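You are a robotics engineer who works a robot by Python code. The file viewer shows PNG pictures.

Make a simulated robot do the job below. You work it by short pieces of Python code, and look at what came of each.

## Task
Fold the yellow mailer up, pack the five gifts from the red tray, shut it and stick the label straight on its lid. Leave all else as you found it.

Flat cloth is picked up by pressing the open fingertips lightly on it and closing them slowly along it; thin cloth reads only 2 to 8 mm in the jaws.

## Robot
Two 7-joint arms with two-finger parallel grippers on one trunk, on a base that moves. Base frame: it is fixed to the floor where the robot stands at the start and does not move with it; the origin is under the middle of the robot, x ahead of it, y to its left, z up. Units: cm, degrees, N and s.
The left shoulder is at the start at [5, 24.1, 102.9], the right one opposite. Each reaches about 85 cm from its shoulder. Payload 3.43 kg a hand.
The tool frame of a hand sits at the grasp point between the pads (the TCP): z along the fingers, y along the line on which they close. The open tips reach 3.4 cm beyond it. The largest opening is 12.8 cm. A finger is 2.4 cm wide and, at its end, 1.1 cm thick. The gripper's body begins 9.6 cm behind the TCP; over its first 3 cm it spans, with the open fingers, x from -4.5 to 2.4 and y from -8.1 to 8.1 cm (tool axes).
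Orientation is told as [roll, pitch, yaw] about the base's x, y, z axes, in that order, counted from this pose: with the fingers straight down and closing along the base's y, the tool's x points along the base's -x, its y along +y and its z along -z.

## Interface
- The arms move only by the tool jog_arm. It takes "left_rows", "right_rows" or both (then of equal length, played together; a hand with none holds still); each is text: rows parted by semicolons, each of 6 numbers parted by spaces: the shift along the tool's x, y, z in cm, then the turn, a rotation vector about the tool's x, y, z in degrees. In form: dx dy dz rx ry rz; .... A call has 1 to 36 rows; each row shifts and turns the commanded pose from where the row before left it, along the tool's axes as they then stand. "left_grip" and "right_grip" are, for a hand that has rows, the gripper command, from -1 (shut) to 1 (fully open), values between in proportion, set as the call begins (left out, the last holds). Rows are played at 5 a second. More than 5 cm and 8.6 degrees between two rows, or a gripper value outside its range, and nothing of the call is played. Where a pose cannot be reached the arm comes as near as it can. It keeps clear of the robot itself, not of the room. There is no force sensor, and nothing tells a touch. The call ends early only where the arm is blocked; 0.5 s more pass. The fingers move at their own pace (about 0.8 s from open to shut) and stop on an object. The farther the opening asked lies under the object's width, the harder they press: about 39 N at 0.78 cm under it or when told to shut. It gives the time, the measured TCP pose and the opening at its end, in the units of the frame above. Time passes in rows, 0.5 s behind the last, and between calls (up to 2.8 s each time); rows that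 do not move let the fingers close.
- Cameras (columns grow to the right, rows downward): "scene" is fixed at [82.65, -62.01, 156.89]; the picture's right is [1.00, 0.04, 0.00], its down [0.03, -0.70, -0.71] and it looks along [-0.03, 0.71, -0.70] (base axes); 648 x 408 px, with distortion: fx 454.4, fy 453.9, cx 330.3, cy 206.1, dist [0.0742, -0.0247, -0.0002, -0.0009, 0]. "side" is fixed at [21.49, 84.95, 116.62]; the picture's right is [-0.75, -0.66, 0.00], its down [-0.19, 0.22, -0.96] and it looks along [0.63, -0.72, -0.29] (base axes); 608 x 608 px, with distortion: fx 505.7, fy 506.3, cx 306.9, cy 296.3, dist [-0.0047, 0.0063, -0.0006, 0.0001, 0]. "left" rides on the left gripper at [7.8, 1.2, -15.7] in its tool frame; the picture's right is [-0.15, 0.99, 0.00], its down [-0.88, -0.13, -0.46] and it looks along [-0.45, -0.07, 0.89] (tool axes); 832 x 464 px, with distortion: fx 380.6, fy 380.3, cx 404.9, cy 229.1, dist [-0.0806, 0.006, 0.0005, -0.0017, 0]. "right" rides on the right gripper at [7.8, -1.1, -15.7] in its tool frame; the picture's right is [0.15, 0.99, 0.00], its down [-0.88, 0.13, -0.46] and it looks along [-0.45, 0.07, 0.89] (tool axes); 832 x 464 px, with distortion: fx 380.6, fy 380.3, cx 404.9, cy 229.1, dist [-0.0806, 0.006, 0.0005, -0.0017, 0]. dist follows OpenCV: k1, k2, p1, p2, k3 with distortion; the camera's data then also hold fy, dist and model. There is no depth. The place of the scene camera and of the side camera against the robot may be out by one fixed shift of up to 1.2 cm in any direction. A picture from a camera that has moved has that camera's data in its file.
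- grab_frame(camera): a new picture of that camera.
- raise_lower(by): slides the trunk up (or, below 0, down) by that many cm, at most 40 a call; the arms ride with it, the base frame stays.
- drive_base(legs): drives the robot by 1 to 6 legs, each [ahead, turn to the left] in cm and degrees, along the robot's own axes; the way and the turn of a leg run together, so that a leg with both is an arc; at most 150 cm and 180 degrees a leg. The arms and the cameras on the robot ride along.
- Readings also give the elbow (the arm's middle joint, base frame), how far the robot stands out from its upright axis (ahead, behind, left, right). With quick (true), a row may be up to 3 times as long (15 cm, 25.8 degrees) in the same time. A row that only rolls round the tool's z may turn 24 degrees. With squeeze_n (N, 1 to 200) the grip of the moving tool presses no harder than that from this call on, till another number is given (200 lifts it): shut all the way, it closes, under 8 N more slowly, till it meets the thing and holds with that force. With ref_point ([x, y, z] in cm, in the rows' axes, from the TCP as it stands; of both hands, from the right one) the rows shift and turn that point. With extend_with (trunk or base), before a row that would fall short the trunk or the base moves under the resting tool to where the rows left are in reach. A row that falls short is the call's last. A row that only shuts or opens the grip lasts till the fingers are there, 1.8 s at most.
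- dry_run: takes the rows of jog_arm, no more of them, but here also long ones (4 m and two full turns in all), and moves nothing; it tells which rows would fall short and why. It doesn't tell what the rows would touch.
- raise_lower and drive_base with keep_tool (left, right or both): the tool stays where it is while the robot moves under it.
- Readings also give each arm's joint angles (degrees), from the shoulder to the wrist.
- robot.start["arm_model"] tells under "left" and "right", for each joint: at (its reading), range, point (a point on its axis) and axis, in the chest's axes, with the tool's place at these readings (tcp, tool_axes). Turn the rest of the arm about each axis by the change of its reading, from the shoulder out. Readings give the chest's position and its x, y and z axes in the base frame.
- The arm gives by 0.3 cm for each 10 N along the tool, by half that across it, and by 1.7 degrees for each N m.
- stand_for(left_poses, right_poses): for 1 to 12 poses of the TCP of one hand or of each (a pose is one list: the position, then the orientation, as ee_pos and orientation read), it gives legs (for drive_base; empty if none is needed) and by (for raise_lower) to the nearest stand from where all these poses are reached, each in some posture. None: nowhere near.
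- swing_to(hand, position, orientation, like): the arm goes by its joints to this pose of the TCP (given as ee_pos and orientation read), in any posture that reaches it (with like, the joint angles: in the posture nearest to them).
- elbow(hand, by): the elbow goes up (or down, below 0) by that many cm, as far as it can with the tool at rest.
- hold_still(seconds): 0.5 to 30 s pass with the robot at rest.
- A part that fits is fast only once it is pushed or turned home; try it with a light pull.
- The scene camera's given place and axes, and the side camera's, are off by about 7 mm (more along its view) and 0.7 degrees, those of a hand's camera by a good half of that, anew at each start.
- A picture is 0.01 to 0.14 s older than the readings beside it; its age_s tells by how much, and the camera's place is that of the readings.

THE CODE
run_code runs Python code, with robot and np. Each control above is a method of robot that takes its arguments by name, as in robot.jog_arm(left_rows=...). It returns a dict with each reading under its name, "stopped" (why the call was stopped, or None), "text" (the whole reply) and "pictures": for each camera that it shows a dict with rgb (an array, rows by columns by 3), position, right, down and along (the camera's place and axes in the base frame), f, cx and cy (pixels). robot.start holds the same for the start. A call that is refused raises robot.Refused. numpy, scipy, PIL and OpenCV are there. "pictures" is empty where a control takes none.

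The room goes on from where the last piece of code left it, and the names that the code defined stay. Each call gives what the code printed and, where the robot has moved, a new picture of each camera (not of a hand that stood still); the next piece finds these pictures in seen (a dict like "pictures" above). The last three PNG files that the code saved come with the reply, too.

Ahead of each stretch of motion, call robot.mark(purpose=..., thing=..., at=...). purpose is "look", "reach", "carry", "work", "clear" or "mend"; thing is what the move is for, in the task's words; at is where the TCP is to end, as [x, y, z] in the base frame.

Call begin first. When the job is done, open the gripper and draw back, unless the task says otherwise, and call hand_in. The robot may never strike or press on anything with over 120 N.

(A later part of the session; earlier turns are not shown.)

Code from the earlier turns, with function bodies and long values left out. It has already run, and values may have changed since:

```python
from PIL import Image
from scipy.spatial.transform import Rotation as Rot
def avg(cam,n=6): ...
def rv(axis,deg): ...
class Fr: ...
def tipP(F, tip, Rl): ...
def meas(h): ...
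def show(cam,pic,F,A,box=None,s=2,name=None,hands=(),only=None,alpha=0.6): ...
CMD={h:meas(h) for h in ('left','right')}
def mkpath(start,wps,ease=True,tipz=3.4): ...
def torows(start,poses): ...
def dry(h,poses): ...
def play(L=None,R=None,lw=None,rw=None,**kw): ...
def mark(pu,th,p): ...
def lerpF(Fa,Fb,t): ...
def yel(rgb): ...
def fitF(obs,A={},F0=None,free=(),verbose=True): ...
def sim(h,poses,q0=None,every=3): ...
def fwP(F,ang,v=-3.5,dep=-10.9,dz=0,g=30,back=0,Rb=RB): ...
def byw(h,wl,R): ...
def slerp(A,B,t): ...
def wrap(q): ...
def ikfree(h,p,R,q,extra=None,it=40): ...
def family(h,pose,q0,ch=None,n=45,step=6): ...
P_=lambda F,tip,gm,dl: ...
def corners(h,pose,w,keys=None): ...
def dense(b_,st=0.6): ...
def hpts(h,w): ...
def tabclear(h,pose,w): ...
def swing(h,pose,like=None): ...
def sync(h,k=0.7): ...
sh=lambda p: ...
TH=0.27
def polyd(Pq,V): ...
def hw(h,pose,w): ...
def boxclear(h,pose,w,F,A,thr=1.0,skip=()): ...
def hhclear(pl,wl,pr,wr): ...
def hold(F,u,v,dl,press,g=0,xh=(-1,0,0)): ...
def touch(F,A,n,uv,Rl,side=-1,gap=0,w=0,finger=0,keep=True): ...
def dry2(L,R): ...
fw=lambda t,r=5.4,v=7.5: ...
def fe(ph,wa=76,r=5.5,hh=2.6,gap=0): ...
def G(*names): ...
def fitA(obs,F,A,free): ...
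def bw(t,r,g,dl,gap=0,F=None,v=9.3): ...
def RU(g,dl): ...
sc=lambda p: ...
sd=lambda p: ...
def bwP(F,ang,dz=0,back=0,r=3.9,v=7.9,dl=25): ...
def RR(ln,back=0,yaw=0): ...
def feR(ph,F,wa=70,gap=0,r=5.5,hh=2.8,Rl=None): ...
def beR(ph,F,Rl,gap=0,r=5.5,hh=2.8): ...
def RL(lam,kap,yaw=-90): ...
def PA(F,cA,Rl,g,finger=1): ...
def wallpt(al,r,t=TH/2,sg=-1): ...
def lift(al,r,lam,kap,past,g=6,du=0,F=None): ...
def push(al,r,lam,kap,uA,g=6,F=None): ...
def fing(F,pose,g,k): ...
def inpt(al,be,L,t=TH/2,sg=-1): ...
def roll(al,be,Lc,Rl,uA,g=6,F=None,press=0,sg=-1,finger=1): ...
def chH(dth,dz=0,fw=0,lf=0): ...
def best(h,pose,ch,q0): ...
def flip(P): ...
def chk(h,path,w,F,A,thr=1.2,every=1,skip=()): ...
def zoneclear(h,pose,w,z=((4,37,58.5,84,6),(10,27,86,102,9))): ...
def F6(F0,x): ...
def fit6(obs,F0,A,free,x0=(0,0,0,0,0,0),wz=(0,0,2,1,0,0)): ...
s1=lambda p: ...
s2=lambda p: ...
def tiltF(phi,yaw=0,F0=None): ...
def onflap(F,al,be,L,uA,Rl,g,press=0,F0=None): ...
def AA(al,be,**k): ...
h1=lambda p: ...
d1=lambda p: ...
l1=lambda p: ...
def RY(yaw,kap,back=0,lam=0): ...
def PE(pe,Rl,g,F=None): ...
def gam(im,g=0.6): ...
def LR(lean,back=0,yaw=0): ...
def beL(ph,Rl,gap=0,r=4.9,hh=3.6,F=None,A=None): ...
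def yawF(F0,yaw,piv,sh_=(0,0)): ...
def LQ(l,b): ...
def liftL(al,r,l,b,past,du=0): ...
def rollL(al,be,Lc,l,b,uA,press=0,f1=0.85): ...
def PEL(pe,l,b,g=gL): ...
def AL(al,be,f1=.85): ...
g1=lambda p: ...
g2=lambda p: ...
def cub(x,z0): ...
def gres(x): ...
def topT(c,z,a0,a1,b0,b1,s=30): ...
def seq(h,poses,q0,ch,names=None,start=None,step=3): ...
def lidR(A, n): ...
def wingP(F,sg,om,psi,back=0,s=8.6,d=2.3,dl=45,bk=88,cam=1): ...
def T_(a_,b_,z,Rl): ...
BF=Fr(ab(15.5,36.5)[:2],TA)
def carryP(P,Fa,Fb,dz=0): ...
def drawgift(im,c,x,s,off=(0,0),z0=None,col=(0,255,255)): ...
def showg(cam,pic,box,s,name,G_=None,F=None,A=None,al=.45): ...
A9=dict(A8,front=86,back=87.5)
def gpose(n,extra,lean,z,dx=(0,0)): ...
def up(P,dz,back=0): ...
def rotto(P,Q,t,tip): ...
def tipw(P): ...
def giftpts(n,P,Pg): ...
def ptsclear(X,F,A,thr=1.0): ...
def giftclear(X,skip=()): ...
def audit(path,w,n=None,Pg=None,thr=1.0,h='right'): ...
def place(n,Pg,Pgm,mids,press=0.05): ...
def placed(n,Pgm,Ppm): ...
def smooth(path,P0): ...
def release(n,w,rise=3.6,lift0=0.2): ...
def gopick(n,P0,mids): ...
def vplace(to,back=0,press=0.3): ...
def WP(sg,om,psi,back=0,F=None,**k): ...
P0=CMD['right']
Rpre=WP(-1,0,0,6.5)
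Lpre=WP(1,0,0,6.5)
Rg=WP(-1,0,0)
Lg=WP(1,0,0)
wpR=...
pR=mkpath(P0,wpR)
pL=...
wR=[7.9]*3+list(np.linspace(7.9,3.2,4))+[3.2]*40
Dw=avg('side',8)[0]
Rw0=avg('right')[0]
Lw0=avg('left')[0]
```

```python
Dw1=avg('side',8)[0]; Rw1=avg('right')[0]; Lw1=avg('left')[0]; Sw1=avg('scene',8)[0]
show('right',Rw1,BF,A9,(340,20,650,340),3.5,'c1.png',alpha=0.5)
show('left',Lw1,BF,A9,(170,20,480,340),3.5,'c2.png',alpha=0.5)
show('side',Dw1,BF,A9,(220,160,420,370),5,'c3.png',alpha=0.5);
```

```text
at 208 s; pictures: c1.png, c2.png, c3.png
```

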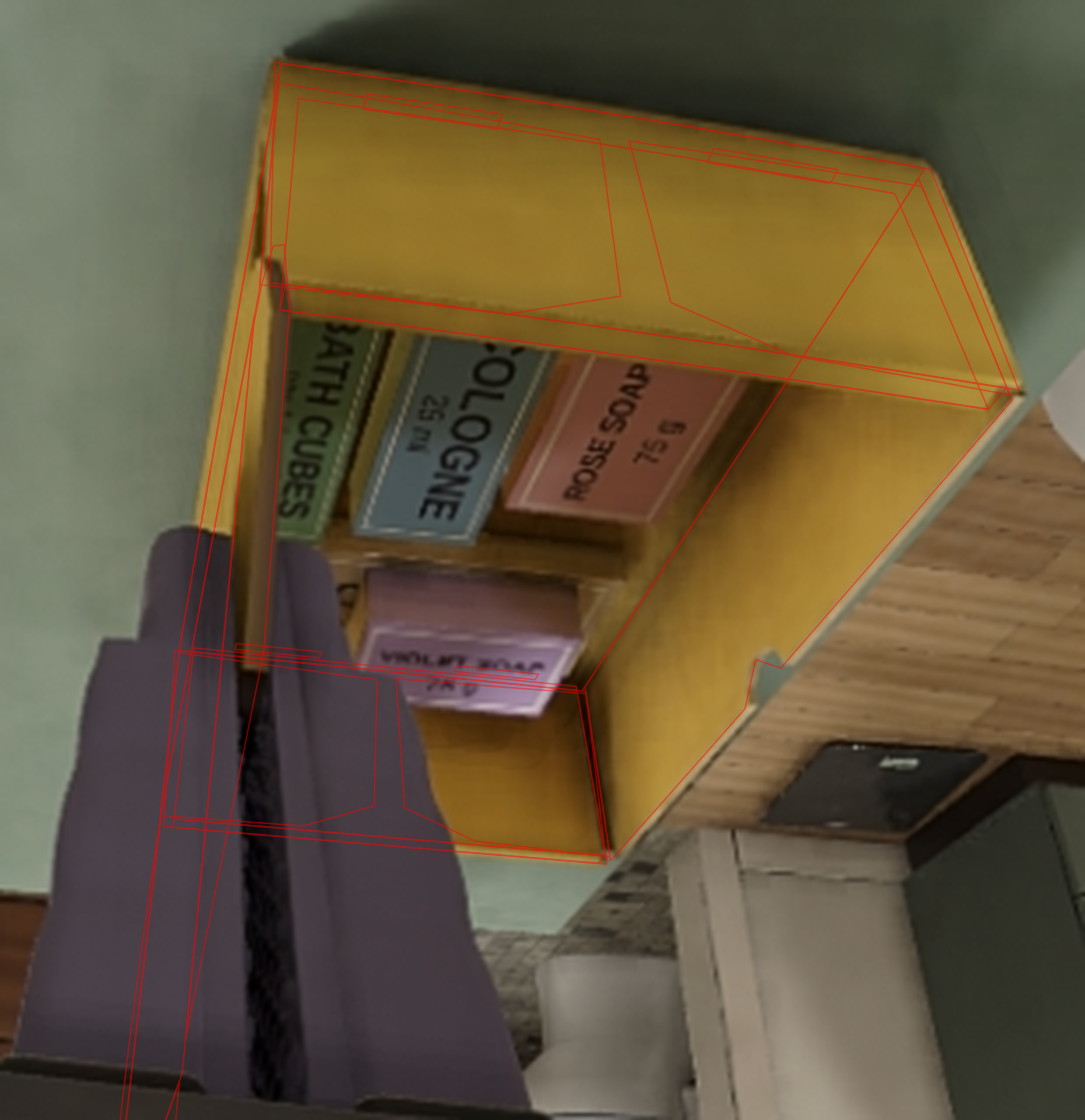

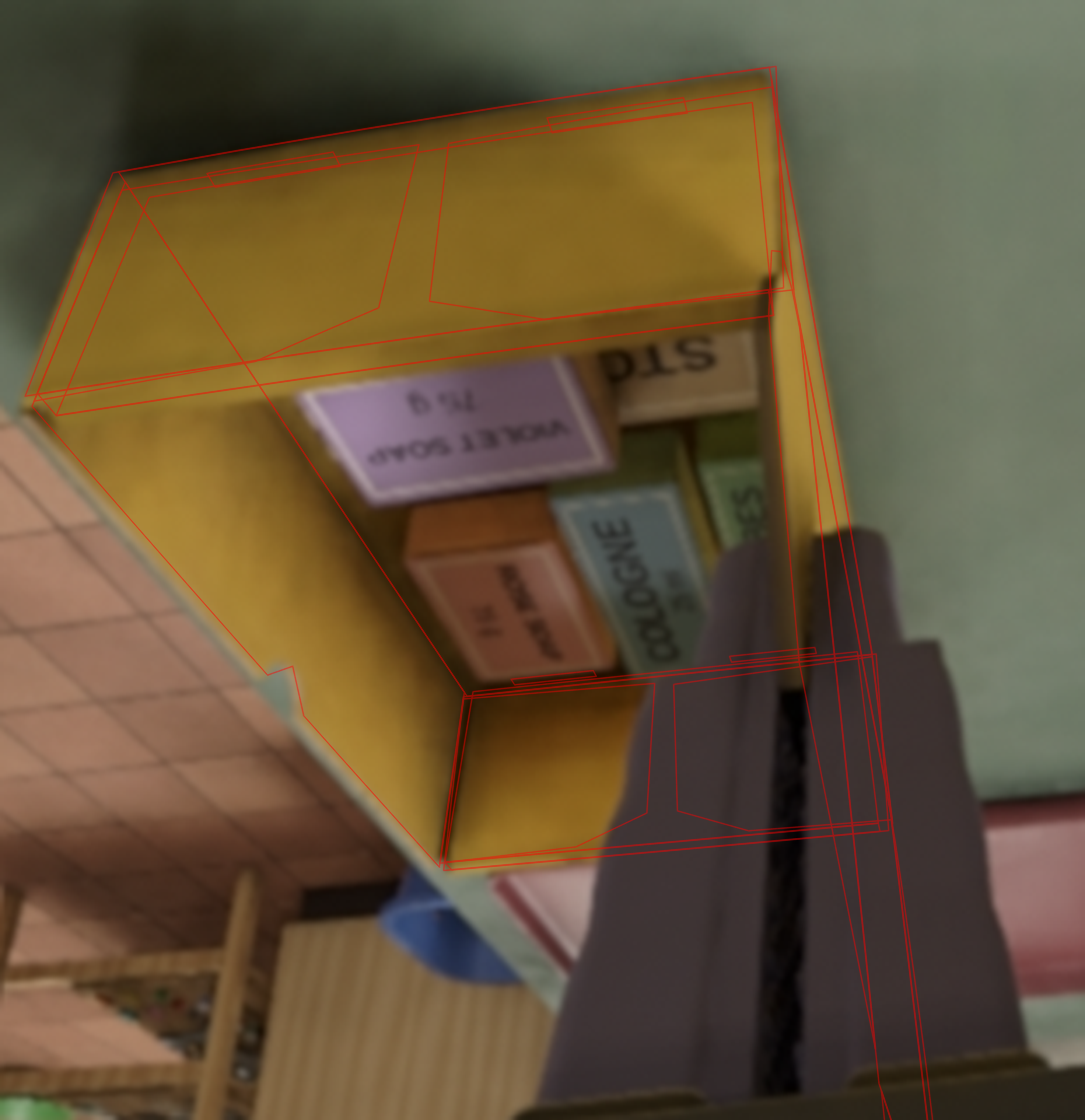

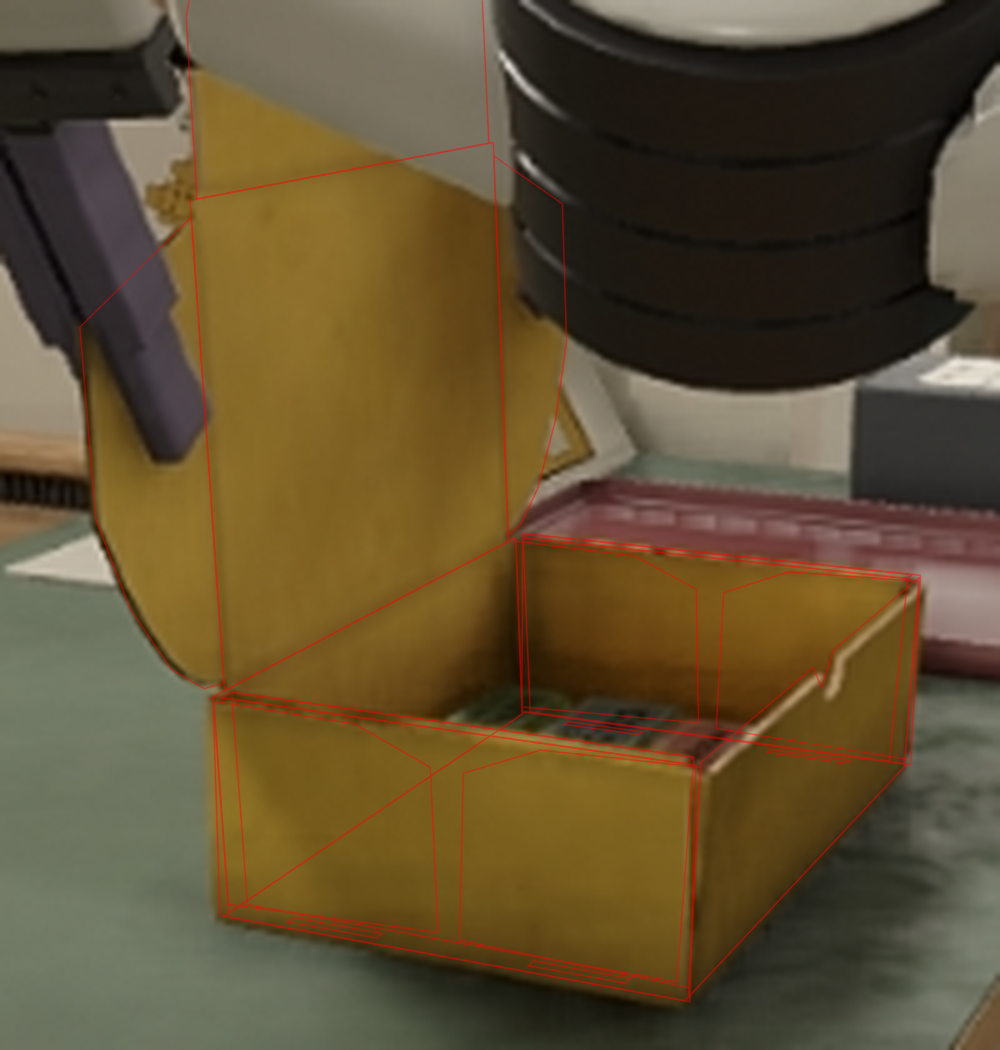

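```python
M0={h:meas(h) for h in ('left','right')}; C0={h:CMD[h] for h in ('left','right')}
SG={'left':1,'right':-1}
def wdes(h,om,psi):
    a=WP(SG[h],0,0); b=WP(SG[h],om,psi); D=b[1]@a[1].T
    return (b[0]+D@(M0[h][0]-a[0]),D@M0[h][1])
def wcmd(h,om,psi,ex=(0,0,0)):
    p,R=wdes(h,om,psi); return (p+C0[h][0]-M0[h][0]+BF.R@np.array(ex,float), C0[h][1]@M0[h][1].T@R)
def eased(a,b,n):
    w=np.ones(n); w[0]=w[-1]=0.45; return a+(b-a)*np.cumsum(w)/w.sum()
oms=eased(0,96,15)
pL=[wcmd('left',o,0) for o in oms]; pR=[wcmd('right',o,0) for o in oms]
print(np.diff(oms).max()); dry2(pL,pR); print(hhclear(pL[-1],0.3,pR[-1],0.3))
for h,p in (('left',pL),('right',pR)): print(boxclear(h,p[-1],0.3,BF,{**A9,'wingL':96,'wingR':96},2.0))
```

```text
6.906474820143892
every row is in reach
(6.2, 'body', 'body')
{'lid': (1.0, 'tipm'), 'wingL': (0.0, 'tipp')}
{'lid': (1.4, 'tipp'), 'wingR': (0.0, 'finm')}
at 208 s; pictures: scene, side
```

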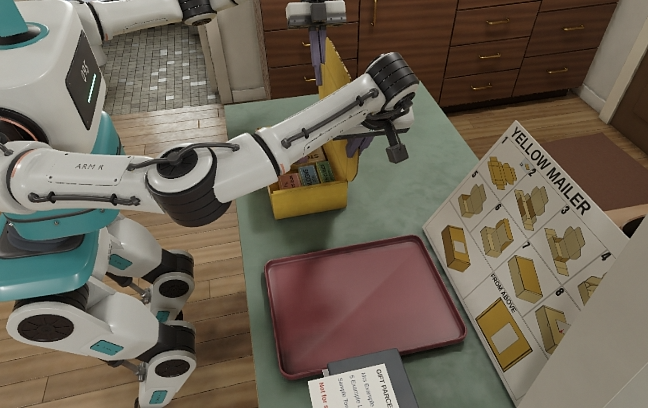

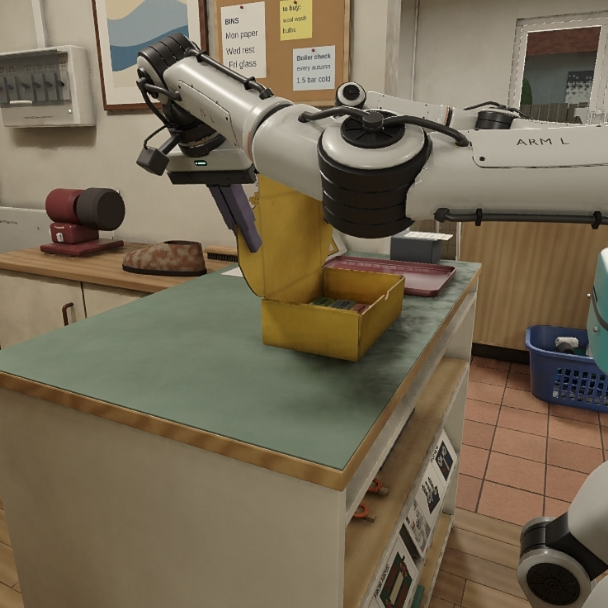

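```python
mark('work',"wings of the yellow mailer's lid",pR[-1][0]); r=play(L=pL,R=pR)
def wrep(om,psi):
    for h in ('left','right'):
        d=wdes(h,om,psi); m=meas(h); print(h,'tip',BF.l(tipw(m)).round(2),'err',(BF.R.T@(tipw(m)-tipw(d))).round(2),'rot',(BF.R.T@Rot.from_matrix(m[1]@d[1].T).as_rotvec(degrees=True)).round(2))
wrep(96,0)
```

```text
["left joints allow a turn about the tool's z of: [250.0, -110.0]", "right joints allow a turn about the tool's z of: [100.0, -240.0]"]
left meas [ 73.41  30.78 104.11] dev [-0.07 -0.01  0.06] rot [-0.24 -0.06 -0.58] w 0.21 q [  88.   21.  -68.   94.   60. -103.   69.] elb [45.82, 48.98, 113.7]
right meas [ 78.95  10.35 104.38] dev [ 0.25 -0.24  0.31] rot [0.75 0.18 0.22] w 0.22 q [ 114.   30. -101.   99.   81.  -80.   76.] elb [61.33, -20.69, 125.22]
t 211.7 chest z 114.32
left tip [ 6.34 10.77 15.84] err [-0.01  0.07  0.09] rot [-0.22  0.3  -0.21]
right tip [  6.22 -10.75  16.14] err [ 0.18 -0.02  0.03] rot [0.24 0.03 0.38]
at 212 s; pictures: scene, right, left, side
```

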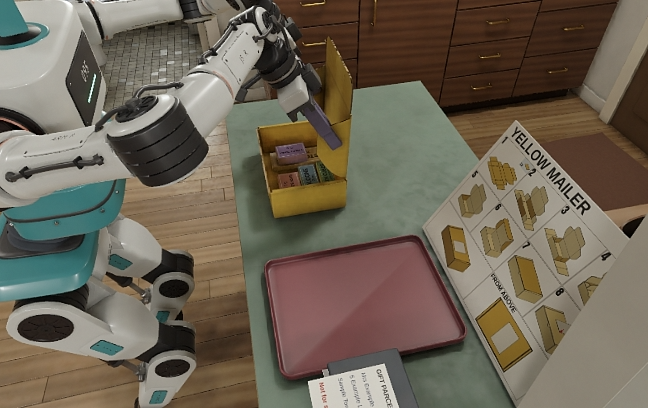

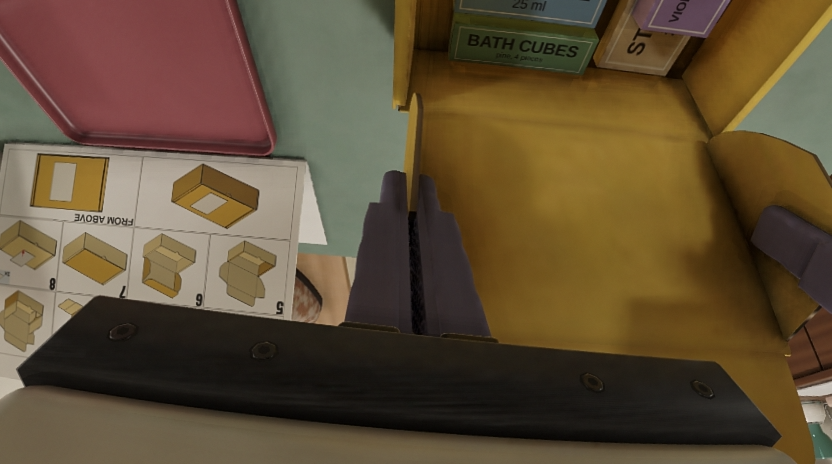

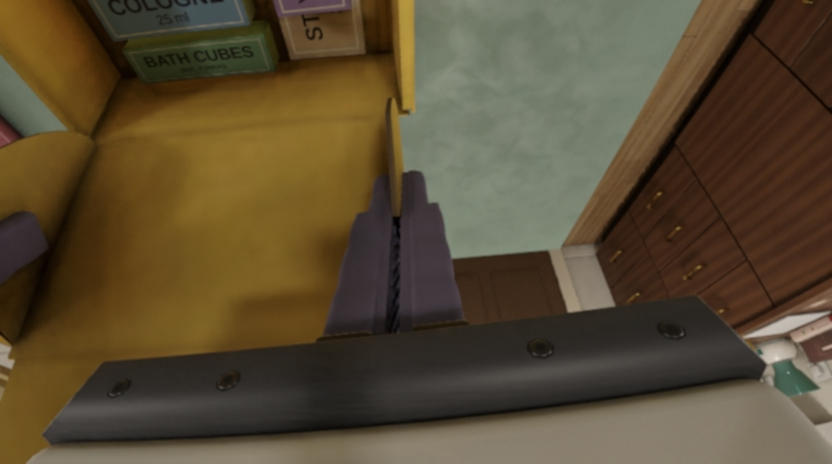

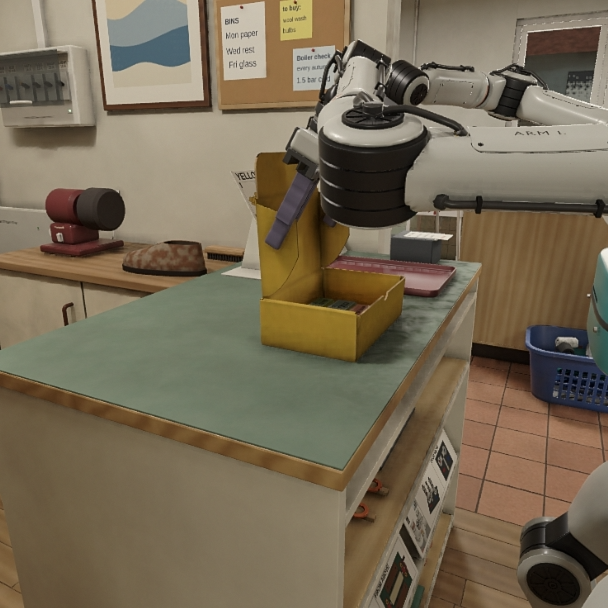

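```python
Dw2=avg('side',8)[0]; Rw2=avg('right')[0]; Lw2=avg('left')[0]; Sw2=avg('scene',8)[0]
A10={**A9,'wingL':96,'wingR':96}
a=show('right',Rw2,BF,A10,(360,0,470,220),5,None,alpha=0.4); b=show('left',Lw2,BF,A10,(350,0,460,220),5,None,alpha=0.4)
Image.fromarray(np.hstack([a,b])).save('c1.png')
show('scene',Sw2,BF,A10,(240,25,380,230),5.5,'c2.png',alpha=0.5)
show('side',Dw2,BF,A10,(220,140,420,370),5,'c3.png',alpha=0.5);
```

```text
at 212 s; pictures: c1.png, c2.png, c3.png
```

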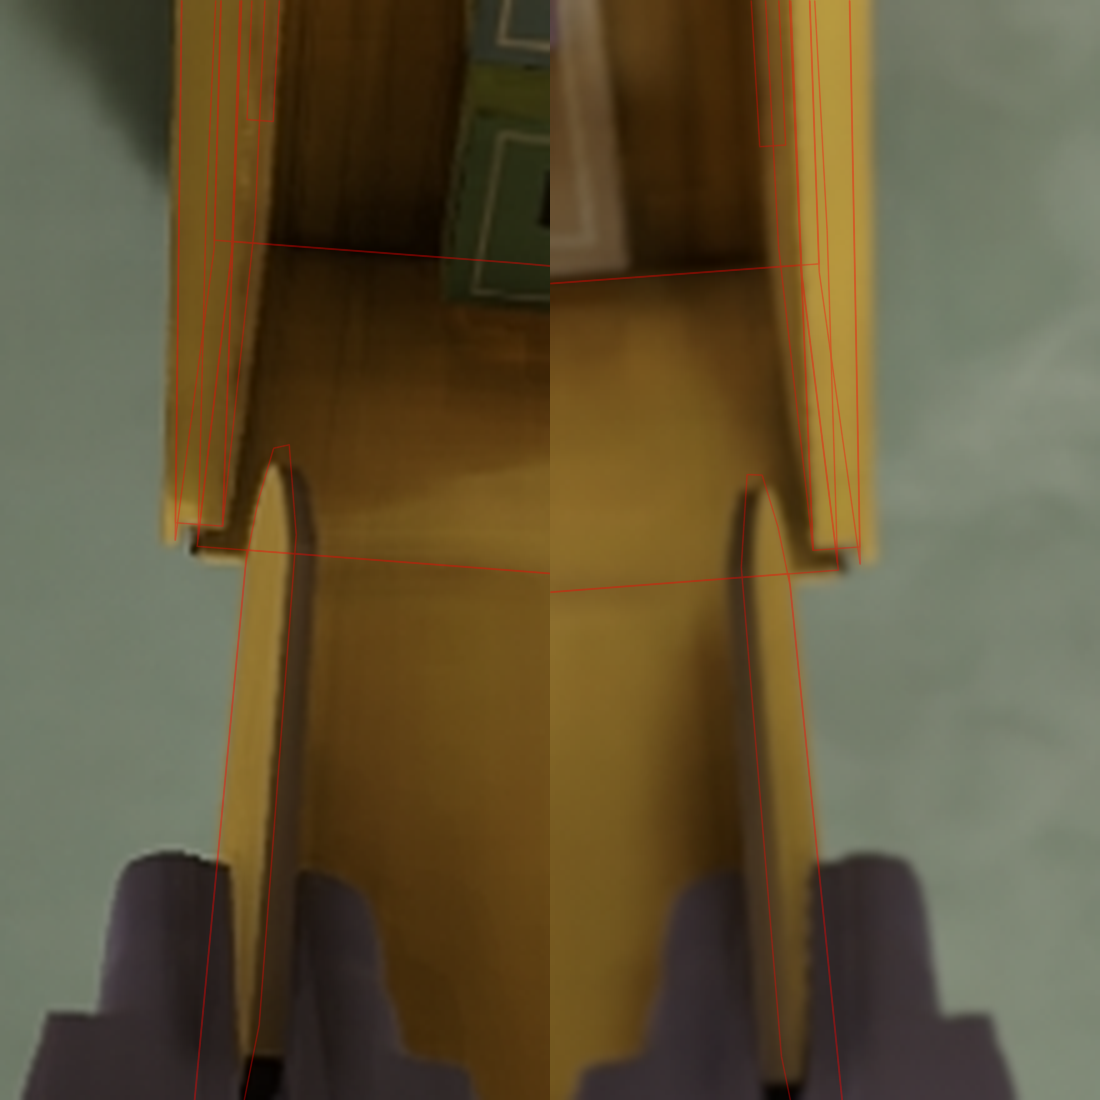

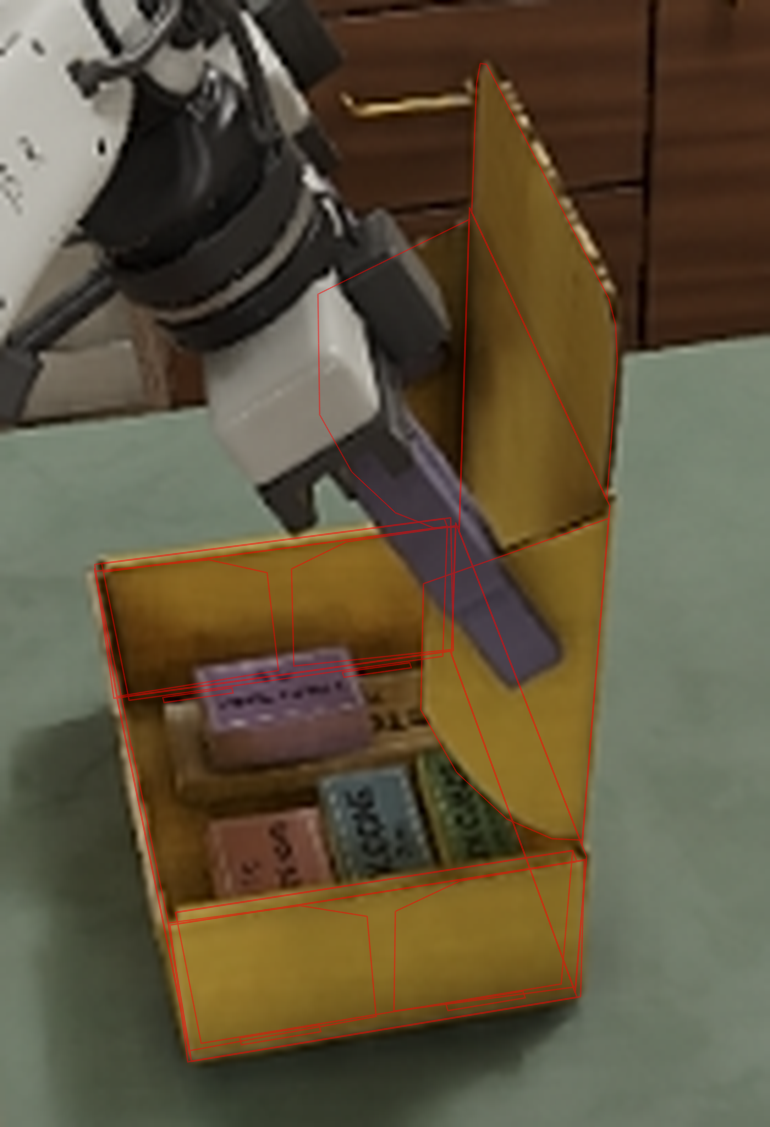

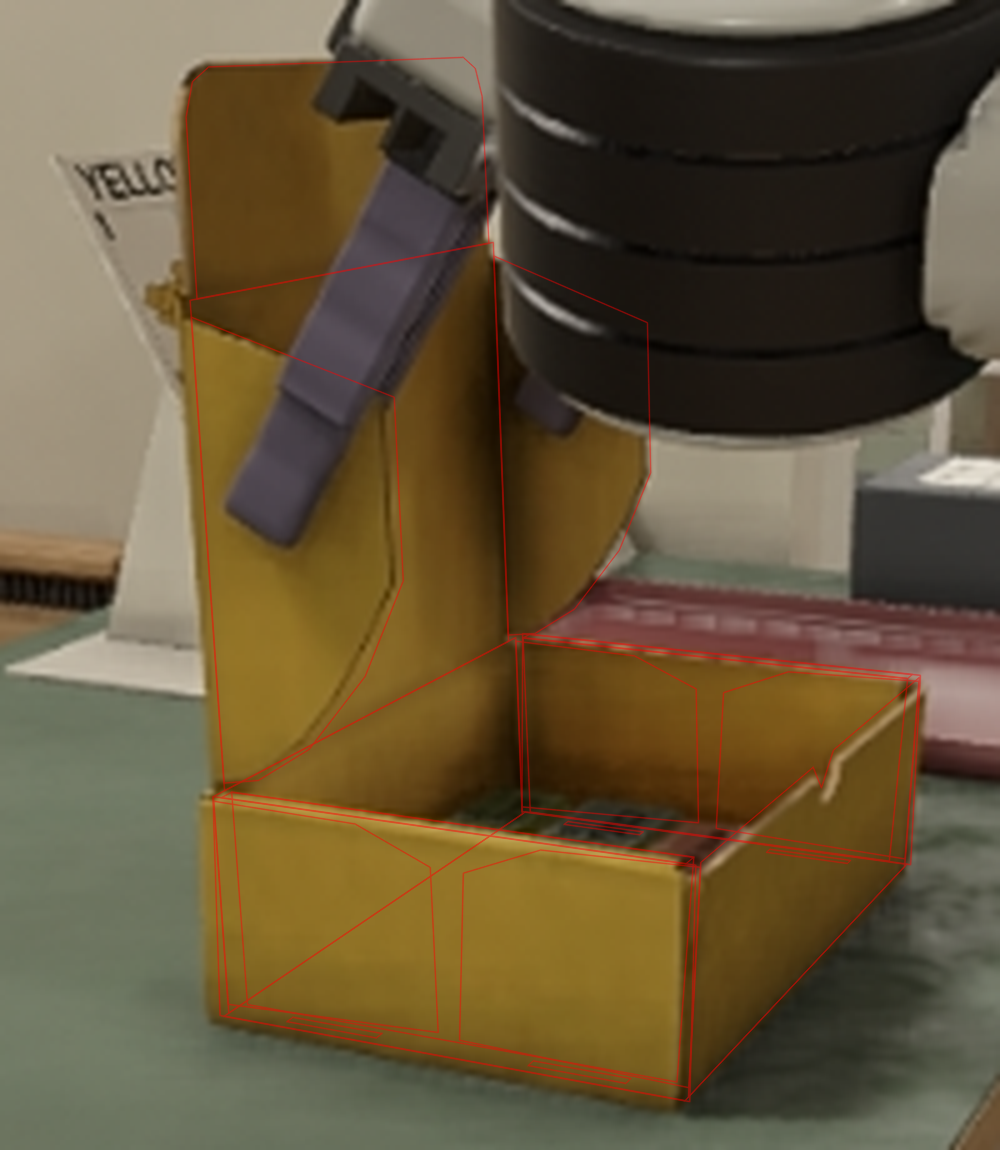

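```python
pss=eased(0,42,11)
pL=[wcmd('left',96,p) for p in pss]; pR=[wcmd('right',96,p) for p in pss]
dry2(pL,pR); print(hhclear(pL[-1],0.3,pR[-1],0.3))
for h,p in (('left',pL),('right',pR)): print(boxclear(h,p[-1],0.3,BF,{**A10,'lid':42},3.0),tabclear(h,p[-1],0.3)); sim(h,p,every=5)
```

```text
every row is in reach
(6.3, 'body', 'body')
{'lid': (1.1, 'tipm'), 'wingL': (0.0, 'tipp')} (9.0, 'cam')
0 [  87.   22.  -69.   97.   59. -103.   71.] elb [34. 34. -1.] wr [44.  7. 10.] 0.0 0.0
5 [  82.   28.  -78.  122.   35. -102.   88.] elb [33. 37. -3.] wr [33.  7.  2.] 0.0 0.0
10 [  76.   28.  -96.  131.    3. -106.  100.] elb [32. 37. -7.] wr [27.  7. -8.] 0.0 0.0
{'lid': (1.6, 'tipp'), 'wingR': (0.0, 'finm')} (8.8, 'cam')
0 [ 114.   30. -102.  102.   79.  -80.   79.] elb [ 31. -38.  11.] wr [ 43. -10.  10.] 0.0 0.0
5 [ 112.   33. -110.  127.   48.  -83.  108.] elb [ 30. -39.  10.] wr [ 33. -10.   1.] 0.0 0.0
10 [ 104.   26. -123.  135.   16. -100.  127.] elb [ 33. -36.   6.] wr [ 27. -11.  -9.] 0.0 0.0
at 212 s; pictures: scene, side
```

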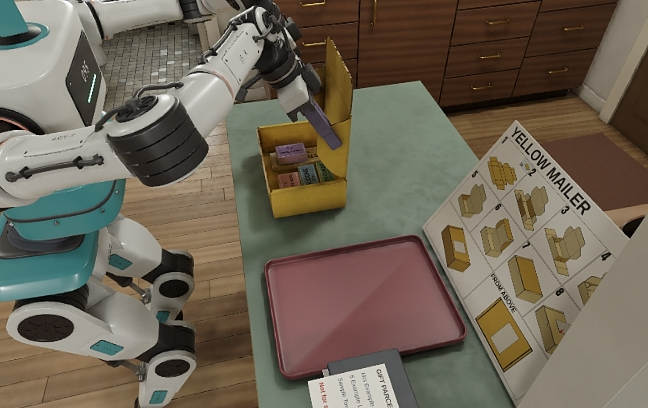

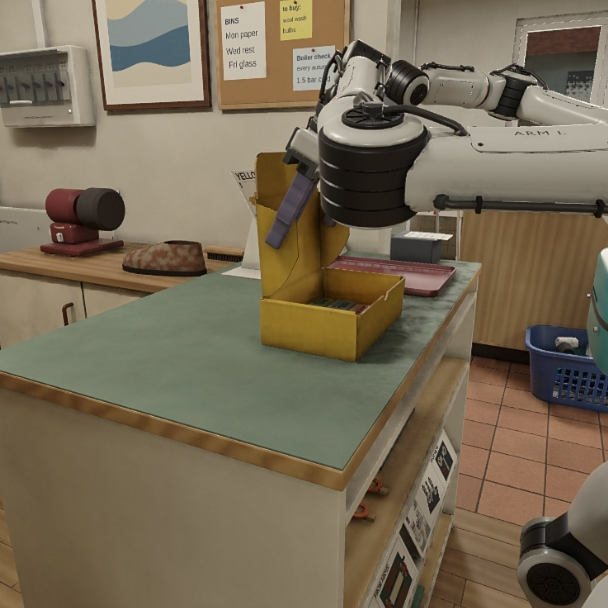

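```python
for h in ('left','right'):
    am=robot.start['arm_model'][h]
    js=am['joints'] if isinstance(am,dict) and 'joints' in am else am
    print(h,[j['range'] for j in js] if isinstance(js,list) else js)
def WQ(sg,om,psi,s,d,dl,dv=0,F=None):
    P=wingP(F or BF,sg,om,psi,0,s=s,d=d,dl=dl,bk=87.5,cam=-1); return (P[0]+BF.R@np.array([0,sg*dv,0.]),P[1])
for psi in (38,42):
  for h in ('left','right'):
    sg=SG[h]; ps=[wcmd(h,96,p) for p in np.linspace(0,psi,7)]
    wd=mkpath(ps[-1],[(*WQ(sg,92,psi,14.4,5.6,22),1.5),(*WQ(sg,92,psi,15.5,5.0,18,dv=4),2)])
    print(psi,h); r=robot.dry_run(**{h+'_rows':torows(CMD[h],ps+wd)}); print(r['text'][:300]); sim(h,ps+wd,every=3) if psi==42 else None
```

```text
left {'at': [-17.14, 128.13, 29.92, 79.04, 124.87, -103.27, 9.04], 'range': [[-66.0, 170.0], [-23.0, 147.0], [-147.0, 147.0], [2.0, 144.0], [-164.0, 164.0], [-115.0, 115.0], [-172.0, 172.0]], 'point': [[5.0, 17.68, 0.0], [5.0, 24.12, 0.0], [6.69, 31.43, 5.49], [12.53, 47.89, 18.53], [21.75, 48.08, 21.85], [41.36, 44.96, 26.53], [41.36, 44.96, 21.03]], 'axis': [[0.0, -1.0, 0.0], [0.9556, 0.0, -0.2947], [-0.1819, -0.7866, -0.59], [0.2758, 0.5351, -0.7985], [-0.9612, 0.1528, -0.2295], [-0.157, -0.9876, -0.0001], [-0.0001, 0.0, 1.0]], 'slides': [False, False, False, False, False, False, False], 'tcp': [41.36, 44.96, 2.93], 'tool_axes': [[-1.0, -0.0001, -0.0001], [-0.0001, 1.0, 0.0], [0.0001, 0.0, -1.0]]}
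right {'at': [111.34, 2.54, -71.56, 67.56, 103.92, -115.17, 71.64], 'range': [[-66.0, 170.0], [-23.0, 147.0], [-147.0, 147.0], [2.0, 144.0], [-164.0, 164.0], [-115.0, 115.0], [-172.0, 172.0]], 'point': [[5.0, -17.67, 0.0], [5.0, -24.11, 0.0], [13.65, -24.53, 3.38], [33.69, -23.59, 11.89], [38.21, -16.15, 16.41], [44.02, 1.38, 25.08], [44.02, 1.38, 19.58]], 'axis': [[0.0, -1.0, 0.0], [0.364, 0.0, -0.9314], [0.9305, -0.0442, 0.3636], [-0.3583, -0.3159, 0.8785], [0.285, 0.8591, 0.4252], [0.9491, -0.3148, 0.0], [0.0, -0.0001, -1.0]], 'slides': [False, False, False, False, False, False, False], 'tcp': [44.02, 1.37, 1.48], 'tool_axes': [[-1.0, -0.0001, 0.0], [-0.0001, 1.0, -0.0001], [0.0, -0.0001, -1.0]]}
38 left
every row is in reach
38 right
right hand would fall short: row 13, 14 (row 13: joint 4 at its end (1 is at the shoulder); short by 1.4 cm and 1.0 degrees; the last pose is in reach with the trunk moved by -5.0 cm; with extend_with the robot looks for a place from which the rows are in reach)
42 left
left hand would fall short: row 14, 15 (row 14: joint 4, 6 at its end (1 is at the shoulder); short by 2.0 cm and 2.0 degrees; the last pose is in reach with the trunk moved by -10.0 cm; with extend_with the robot looks for a place from which the rows are in reach)
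0 [  88.   21.  -69.   94.   60. -103.   69.] elb [35. 34. -0.] wr [45.  7. 10.] 0.0 0.0
3 [  83.   28.  -77.  120.   38. -102.   87.] elb [33. 37. -3.] wr [34.  7.  3.] 0.0 0.0
6 [  77.   28.  -96.  131.    3. -106.  100.] elb [32. 37. -7.] wr [27.  7. -8.] 0.0 0.0
9 [  78.   29.  -91.  138.   12. -111.   98.] elb [33. 37. -6.] wr [25.  8. -5.] 0.0 0.0
11 [  88.   27.  -93.  141.   27. -112.  105.] elb [33. 36. -1.] wr [23.  8. -2.] 0.3 0.8
12 [  88.   29.  -89.  141.   32. -112.  103.] elb [33. 37. -1.] wr [24.  9. -0.] 0.8 2.2
13 [  89.   33.  -85.  141.   38. -110.  100.] elb [32. 39. -0.] wr [25. 10.  2.] 1.3 3.4
14 [  89.   35.  -83.  141.   40. -109.   98.] elb [32. 40. -0.] wr [25. 11.  2.] 1.4 3.9
42 right
right hand would fall short: row 11, 12, 13, 14, 15 (row 11: joint 4 at its end (1 is at the shoulder); short by 0.5 cm and 1.0 degrees; the last pose is in reach with the trunk moved by -10.0 cm; with extend_with the robot looks for a place from which the rows are in reach)
0 [ 113.   29. -101.   99.   81.  -80.   76.] elb [ 31. -37.  11.] wr [ 44. -10.  10.] 0.0 0.0
3 [ 113.   33. -109.  125.   51.  -81.  105.] elb [ 30. -39.  10.] wr [ 34. -10.   2.] 0.0 0.0
6 [ 104.   26. -124.  135.   16. -100.  128.] elb [ 33. -36.   6.] wr [ 26. -11.  -9.] 0.0 0.0
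9 [ 108.   28. -118.  141.   27.  -99.  124.] elb [ 32. -37.   8.] wr [ 25. -11.  -5.] 0.4 0.8
10 [ 110.   27. -115.  141.   34.  -99.  123.] elb [ 32. -37.   9.] wr [ 24. -10.  -3.] 1.0 2.4
11 [ 112.   27. -112.  141.   41.  -98.  121.] elb [ 32. -37.  10.] wr [ 24. -10.  -1.] 1.5 3.9
12 [ 115.   31. -110.  141.   46.  -95.  117.] elb [ 30. -39.  11.] wr [ 25. -11.   1.] 2.0 5.1
13 [ 115.   37. -108.  141.   50.  -92.  110.] elb [ 29. -41.  11.] wr [ 26. -13.   2.] 2.2 6.0
14 [ 115.   41. -106.  141.   52.  -91.  107.] elb [ 28. -43.  10.] wr [ 26. -14.   3.] 2.3 6.3
at 212 s; pictures: scene, side
```

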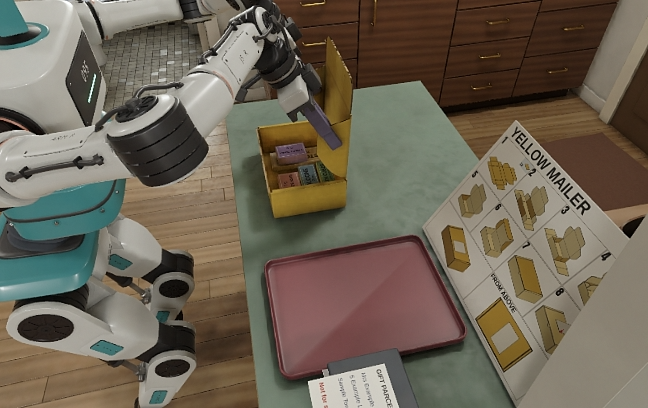

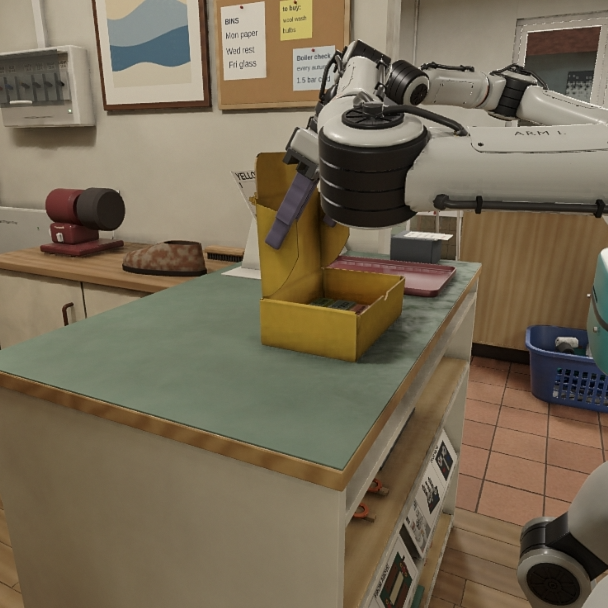

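```python
def aimR(tip,wr,roll=0):
    """tool pointing from wr to tip (BF), closing axis as near to v as can be, camera below/in front"""
    z=np.array(tip,float)-np.array(wr,float); z/=np.linalg.norm(z); y=np.array([0,1,0.])-z*z[1]; y/=np.linalg.norm(y)
    return tipP(BF,tip,np.c_[np.cross(y,z),y,z]@rv([0,0,1],roll))
def tuckP(psi,phi,beta,l0=4.5,v=0,gap=0,F=None,bk=88.5,r_=0.35,lean=0):
    """psi from the vertical; fingertip rolls without slip on the tuck's outer face"""
    F=F or BF; Rt,t=lidR({'back':bk,'lid':psi+90-bk,'tuck':phi},'tuck'); al=np.radians(90-(psi+phi-beta)); sn=np.tanh(al*14)
    l=l0+sn*(1.2-r_)+r_*al; c=Rt@np.array([30.4+l,v,-TH-gap])+t; Rl=RR(0,beta)
    tip=c-Rl@np.array([sn*(1.2-r_)+r_*np.sin(al),0,-r_+r_*np.cos(al)])
    return tipP(F,tip,rv([1,0,0],lean)@Rl if lean else Rl)
PS=40
pR=[wcmd('right',96,p) for p in eased(0,PS,10)]; pL=[wcmd('left',96,p) for p in eased(0,PS,10)]
def rout(P0):
    T0=tuckP(PS-2.5,0,0,gap=1.2); 
    wp=[(*WQ(-1,100,PS,13.9,4.6,33,dv=0.6),1.5),(*aimR([-4.2,-14.0,16.4],[-29,-8.5,26.5]),2.2,8),(*aimR([-3.5,-15,22],[-23.5,-11,40]),3.0,8.3),(*aimR([-2.6,-12.5,26.5],[-15,-11,50]),3.0,8.3),(*rotto(T0,T0,0,tipw(T0)+BF.R@[0.6,-2,1.6]),3.2,8.3),(*T0,1.4)]
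    return mkpath(P0,wp)
wd=rout(pR[-1]); print(len(wd))
A11={**A10,'lid':PS,'wingR':90}
chk('right',wd,1.6,BF,A11,1.5); print([hhclear(pL[-1],0.3,P,1.6)[0] for P in wd])
sim('right',pR+wd,every=2); dry('right',pR+wd);
```

```text
17
0 [  0.2 -10.5  12.7] {'wingR': (0.0, 'tipm')} (10.2, 'cam')
1 [ -1.1 -10.6  13.5] {'wingR': (0.0, 'tipm')} (11.5, 'cam')
2 [ -2.3 -10.7  14.3] {'wingR': (0.0, 'tipm')} (12.8, 'cam')
3 [ -3.5 -10.8  15.1] {'wingR': (0.1, 'tipm')} (14.0, 'tipm')
4 [ -4.  -12.1  15.8] {'wingR': (0.7, 'tipp')} (14.9, 'tipm')
5 [ -4.2 -14.   16.6] {'wingR': (1.3, 'tipp')} (15.5, 'tipp')
9 [ -3.  -13.5  24.7] {'tuck': (1.2, 'tipp')} (24.1, 'tipp')
15 [-2.4 -0.5 24.8] {'tuck': (1.1, 'tipp')} (25.1, 'tipm')
16 [-2.5 -0.  24.4] {'tuck': (0.7, 'tipp')} (24.7, 'tipm')
[6.2, 6.2, 6.3, 6.4, 7.2, 8.5, 9.9, 11.7, 13.6, 15.6, 16.9, 14.6, 12.5, 10.7, 9.6, 8.6, 8.1]
0 [ 114.   30. -102.  102.   78.  -80.   79.] elb [ 31. -38.  11.] wr [ 43. -10.  10.] 0.0 0.0
2 [ 114.   32. -105.  114.   67.  -79.   91.] elb [ 30. -39.  11.] wr [ 38. -10.   7.] 0.0 0.0
4 [ 113.   33. -108.  124.   53.  -81.  104.] elb [ 30. -39.  10.] wr [ 34. -10.   3.] 0.0 0.0
6 [ 111.   31. -113.  131.   38.  -87.  115.] elb [ 31. -39.   9.] wr [ 30. -10.  -1.] 0.0 0.0
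8 [ 106.   28. -120.  135.   22.  -96.  124.] elb [ 32. -37.   7.] wr [ 28. -10.  -6.] 0.0 0.0
10 [ 105.   27. -121.  136.   20.  -99.  126.] elb [ 33. -37.   6.] wr [ 26. -10.  -7.] 0.0 0.0
12 [ 105.   26. -117.  141.   24. -106.  128.] elb [ 33. -36.   7.] wr [ 24. -10.  -6.] 0.0 0.0
13 [ 106.   23. -116.  141.   28. -109.  131.] elb [ 33. -35.   7.] wr [23. -9. -5.] 0.5 1.3
14 [ 109.   22. -115.  141.   34. -110.  129.] elb [ 33. -34.   9.] wr [23. -9. -4.] 0.7 1.9
15 [ 114.   23. -115.  141.   41. -109.  125.] elb [ 32. -35.  11.] wr [24. -9. -2.] 0.7 2.0
16 [ 120.   33. -108.  141.   52.  -99.  113.] elb [ 29. -39.  13.] wr [ 25. -11.   3.] 0.2 0.5
18 [126.  40. -98. 128.  77. -91.  90.] elb [ 25. -42.  15.] wr [ 30. -13.  13.] 0.0 0.0
20 [127.  35. -94. 107.  96. -93.  72.] elb [ 26. -40.  16.] wr [ 36. -13.  21.] 0.0 0.0
22 [123.  21. -93.  84. 108. -98.  64.] elb [ 30. -33.  16.] wr [44. -8. 24.] 0.0 0.0
24 [ 119.    8.  -92.   61.  115. -105.   57.] elb [ 32. -26.  15.] wr [49. -3. 24.] 0.0 0.0
26 [ 118.    6.  -92.   62.  115. -103.   59.] elb [ 32. -25.  15.] wr [49. -2. 22.] 0.0 0.0
right hand would fall short: row 27 (row 27: the arm would meet the other arm; short by 0.4 cm and 0.0 degrees; the last pose is in reach with the trunk moved by -5.0 cm; with extend_with the robot looks for a place from which the rows are in reach)
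at 212 s; pictures: scene, side
```

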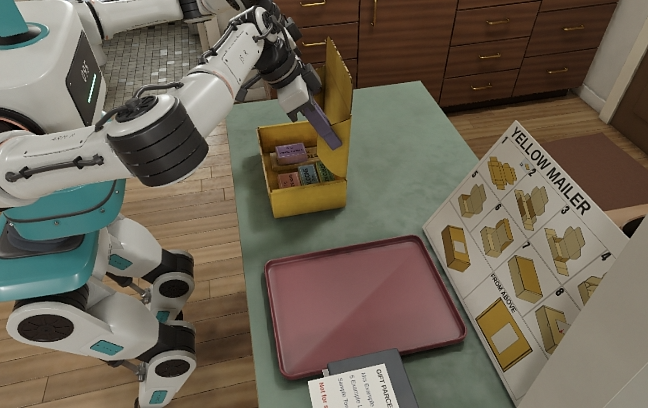

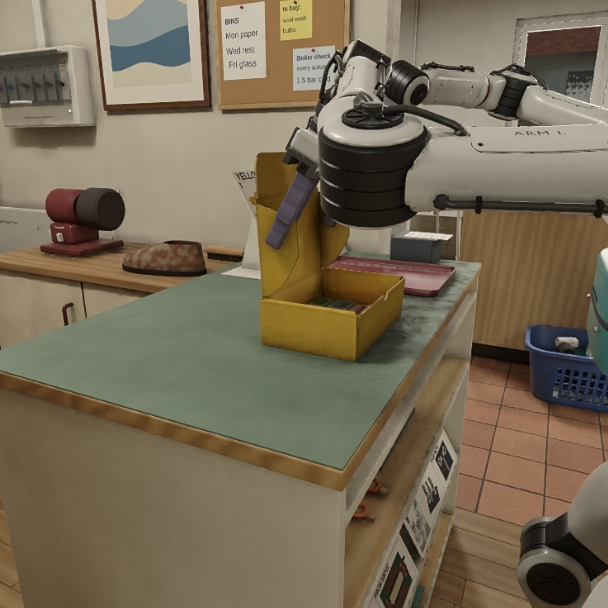

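```python
def rout(P0):
    T0=tuckP(PS-2.5,0,0,gap=1.2)
    wp=[(*WQ(-1,102,PS,13.9,4.5,39,dv=0.8),1.5),(*aimR([-3.6,-13.8,17.0],[-29,-6.5,24.0]),2.2,8),(*aimR([-2.0,-15.2,21.5],[-23,-9.5,38]),3.0,8.3),(*aimR([-1.8,-13.5,26.5],[-14,-11,50]),3.0,8.3),(*rotto(T0,T0,0,tipw(T0)+BF.R@[0.6,-2,1.6]),3.2,8.3),(*T0,1.4)]
    return mkpath(P0,wp)
wd=rout(pR[-1]); print(len(wd))
chk('right',wd,1.6,BF,A11,1.5); print([hhclear(pL[-1],0.3,P,1.6)[0] for P in wd])
sim('right',pR+wd,every=2)
tk=[tuckP(PS-2.5,f,f/5) for f in np.linspace(0,60,7)]
print([hhclear(pL[-1],0.3,P,0) for P in tk])
dry2(pL,pR+wd+tk)
```

```text
18
0 [  0.2 -10.5  12.8] {'wingR': (0.0, 'tipm')} (10.0, 'cam')
1 [ -1.  -10.6  13.6] {'wingR': (0.0, 'tipm')} (10.7, 'cam')
2 [ -2.2 -10.7  14.4] {'wingR': (0.0, 'tipm')} (11.5, 'cam')
3 [ -3.5 -10.8  15.2] {'wingR': (0.2, 'tipm')} (12.3, 'cam')
4 [ -3.7 -12.2  16.1] {'wingR': (0.4, 'tipp')} (13.0, 'cam')
5 [ -3.5 -13.9  17.2] {'wingR': (0.9, 'tipp')} (14.0, 'cam')
7 [ -2.4 -14.8  20.3] {'tuck': (1.2, 'finp')} (19.3, 'tipp')
16 [-2.4 -0.5 24.8] {'tuck': (1.1, 'tipp')} (25.1, 'tipm')
17 [-2.5 -0.  24.4] {'tuck': (0.7, 'tipp')} (24.7, 'tipm')
[6.2, 6.0, 5.9, 5.9, 6.5, 6.9, 8.4, 10.0, 11.9, 13.8, 16.2, 17.8, 15.2, 12.8, 10.9, 9.6, 8.6, 8.1]
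0 [ 114.   30. -102.  102.   78.  -80.   79.] elb [ 31. -38.  11.] wr [ 43. -10.  10.] 0.0 0.0
2 [ 114.   32. -105.  114.   67.  -79.   91.] elb [ 30. -39.  11.] wr [ 38. -10.   7.] 0.0 0.0
4 [ 113.   33. -108.  124.   53.  -81.  104.] elb [ 30. -39.  10.] wr [ 34. -10.   3.] 0.0 0.0
6 [ 111.   31. -113.  131.   38.  -87.  115.] elb [ 31. -39.   9.] wr [ 30. -10.  -1.] 0.0 0.0
8 [ 106.   28. -120.  135.   22.  -96.  124.] elb [ 32. -37.   7.] wr [ 28. -10.  -6.] 0.0 0.0
10 [ 105.   26. -121.  136.   19. -100.  127.] elb [ 33. -36.   6.] wr [ 26. -10.  -7.] 0.0 0.0
12 [ 103.   23. -119.  140.   19. -111.  131.] elb [ 34. -35.   6.] wr [24. -9. -7.] 0.0 0.0
14 [ 116.   13. -126.  141.   35. -112.  144.] elb [ 33. -30.  12.] wr [22. -8. -6.] 0.1 0.3
16 [ 125.   23. -119.  140.   50. -100.  126.] elb [ 29. -35.  16.] wr [25. -9.  1.] 0.0 0.0
18 [ 133.   34. -111.  130.   71.  -87.  100.] elb [ 25. -40.  18.] wr [ 29. -11.  10.] 0.0 0.0
20 [ 135.   35. -105.  114.   93.  -86.   77.] elb [ 24. -40.  18.] wr [ 35. -12.  18.] 0.0 0.0
22 [ 131.   26. -102.   93.  108.  -91.   65.] elb [ 27. -36.  19.] wr [ 41. -10.  23.] 0.0 0.0
24 [ 125.   12. -100.   69.  119.  -99.   57.] elb [ 30. -29.  17.] wr [48. -5. 24.] 0.0 0.0
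26 [ 123.    6. -100.   62.  121. -100.   56.] elb [ 31. -26.  16.] wr [49. -2. 23.] 0.0 0.0
27 [ 122.    6. -100.   62.  121. -100.   57.] elb [ 31. -25.  16.] wr [49. -2. 22.] 0.0 0.0
[(7.2, 'body', 'tipp'), (6.3, 'body', 'tipp'), (5.5, 'body', 'tipp'), (4.9, 'body', 'tipp'), (4.4, 'body', 'tipp'), (4.2, 'body', 'tipp'), (4.0, 'body', 'tipp')]
every row is in reach
at 212 s; pictures: scene, side
```

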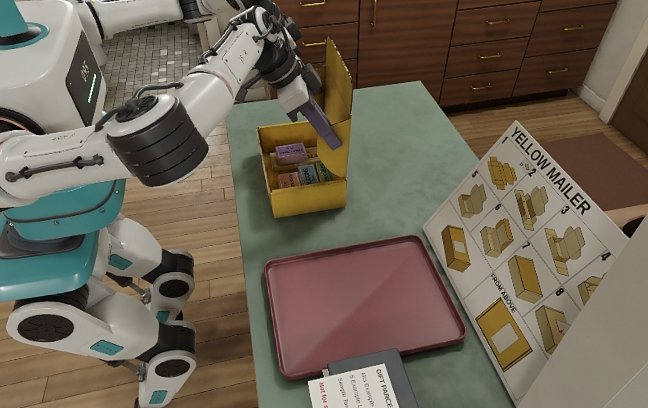

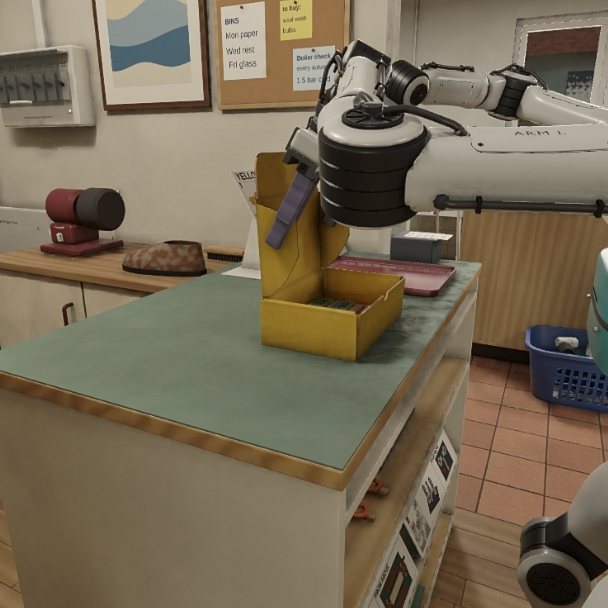

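```python
mark('work',"lid of the yellow mailer",pR[-1][0]); r=play(L=pL,R=pR); wrep(96,PS)
```

```text
["left joints allow a turn about the tool's z of: [340.0, -140.0]", "right joints allow a turn about the tool's z of: [140.0, -330.0]"]
left meas [67.   29.08 99.17] dev [-0.08  0.08  0.07] rot [-0.36 -0.02 -0.2 ] w 0.21 q [  77.   29.  -93.  131.    7. -105.   99.] elb [42.65, 51.6, 107.8]
right meas [72.37  8.63 99.43] dev [ 0.2  -0.14  0.61] rot [ 0.66  0.25 -0.13] w 0.22 q [ 106.   28. -121.  136.   20.  -97.  125.] elb [62.61, -20.11, 120.76]
t 214.2 chest z 114.3
left tip [ 1.23 10.88 12.65] err [0.01 0.18 0.09] rot [-0.32  0.37  0.18]
right tip [  0.91 -10.65  12.96] err [0.16 0.08 0.32] rot [0.17 0.12 0.03]
at 214 s; pictures: scene, right, left, side
```

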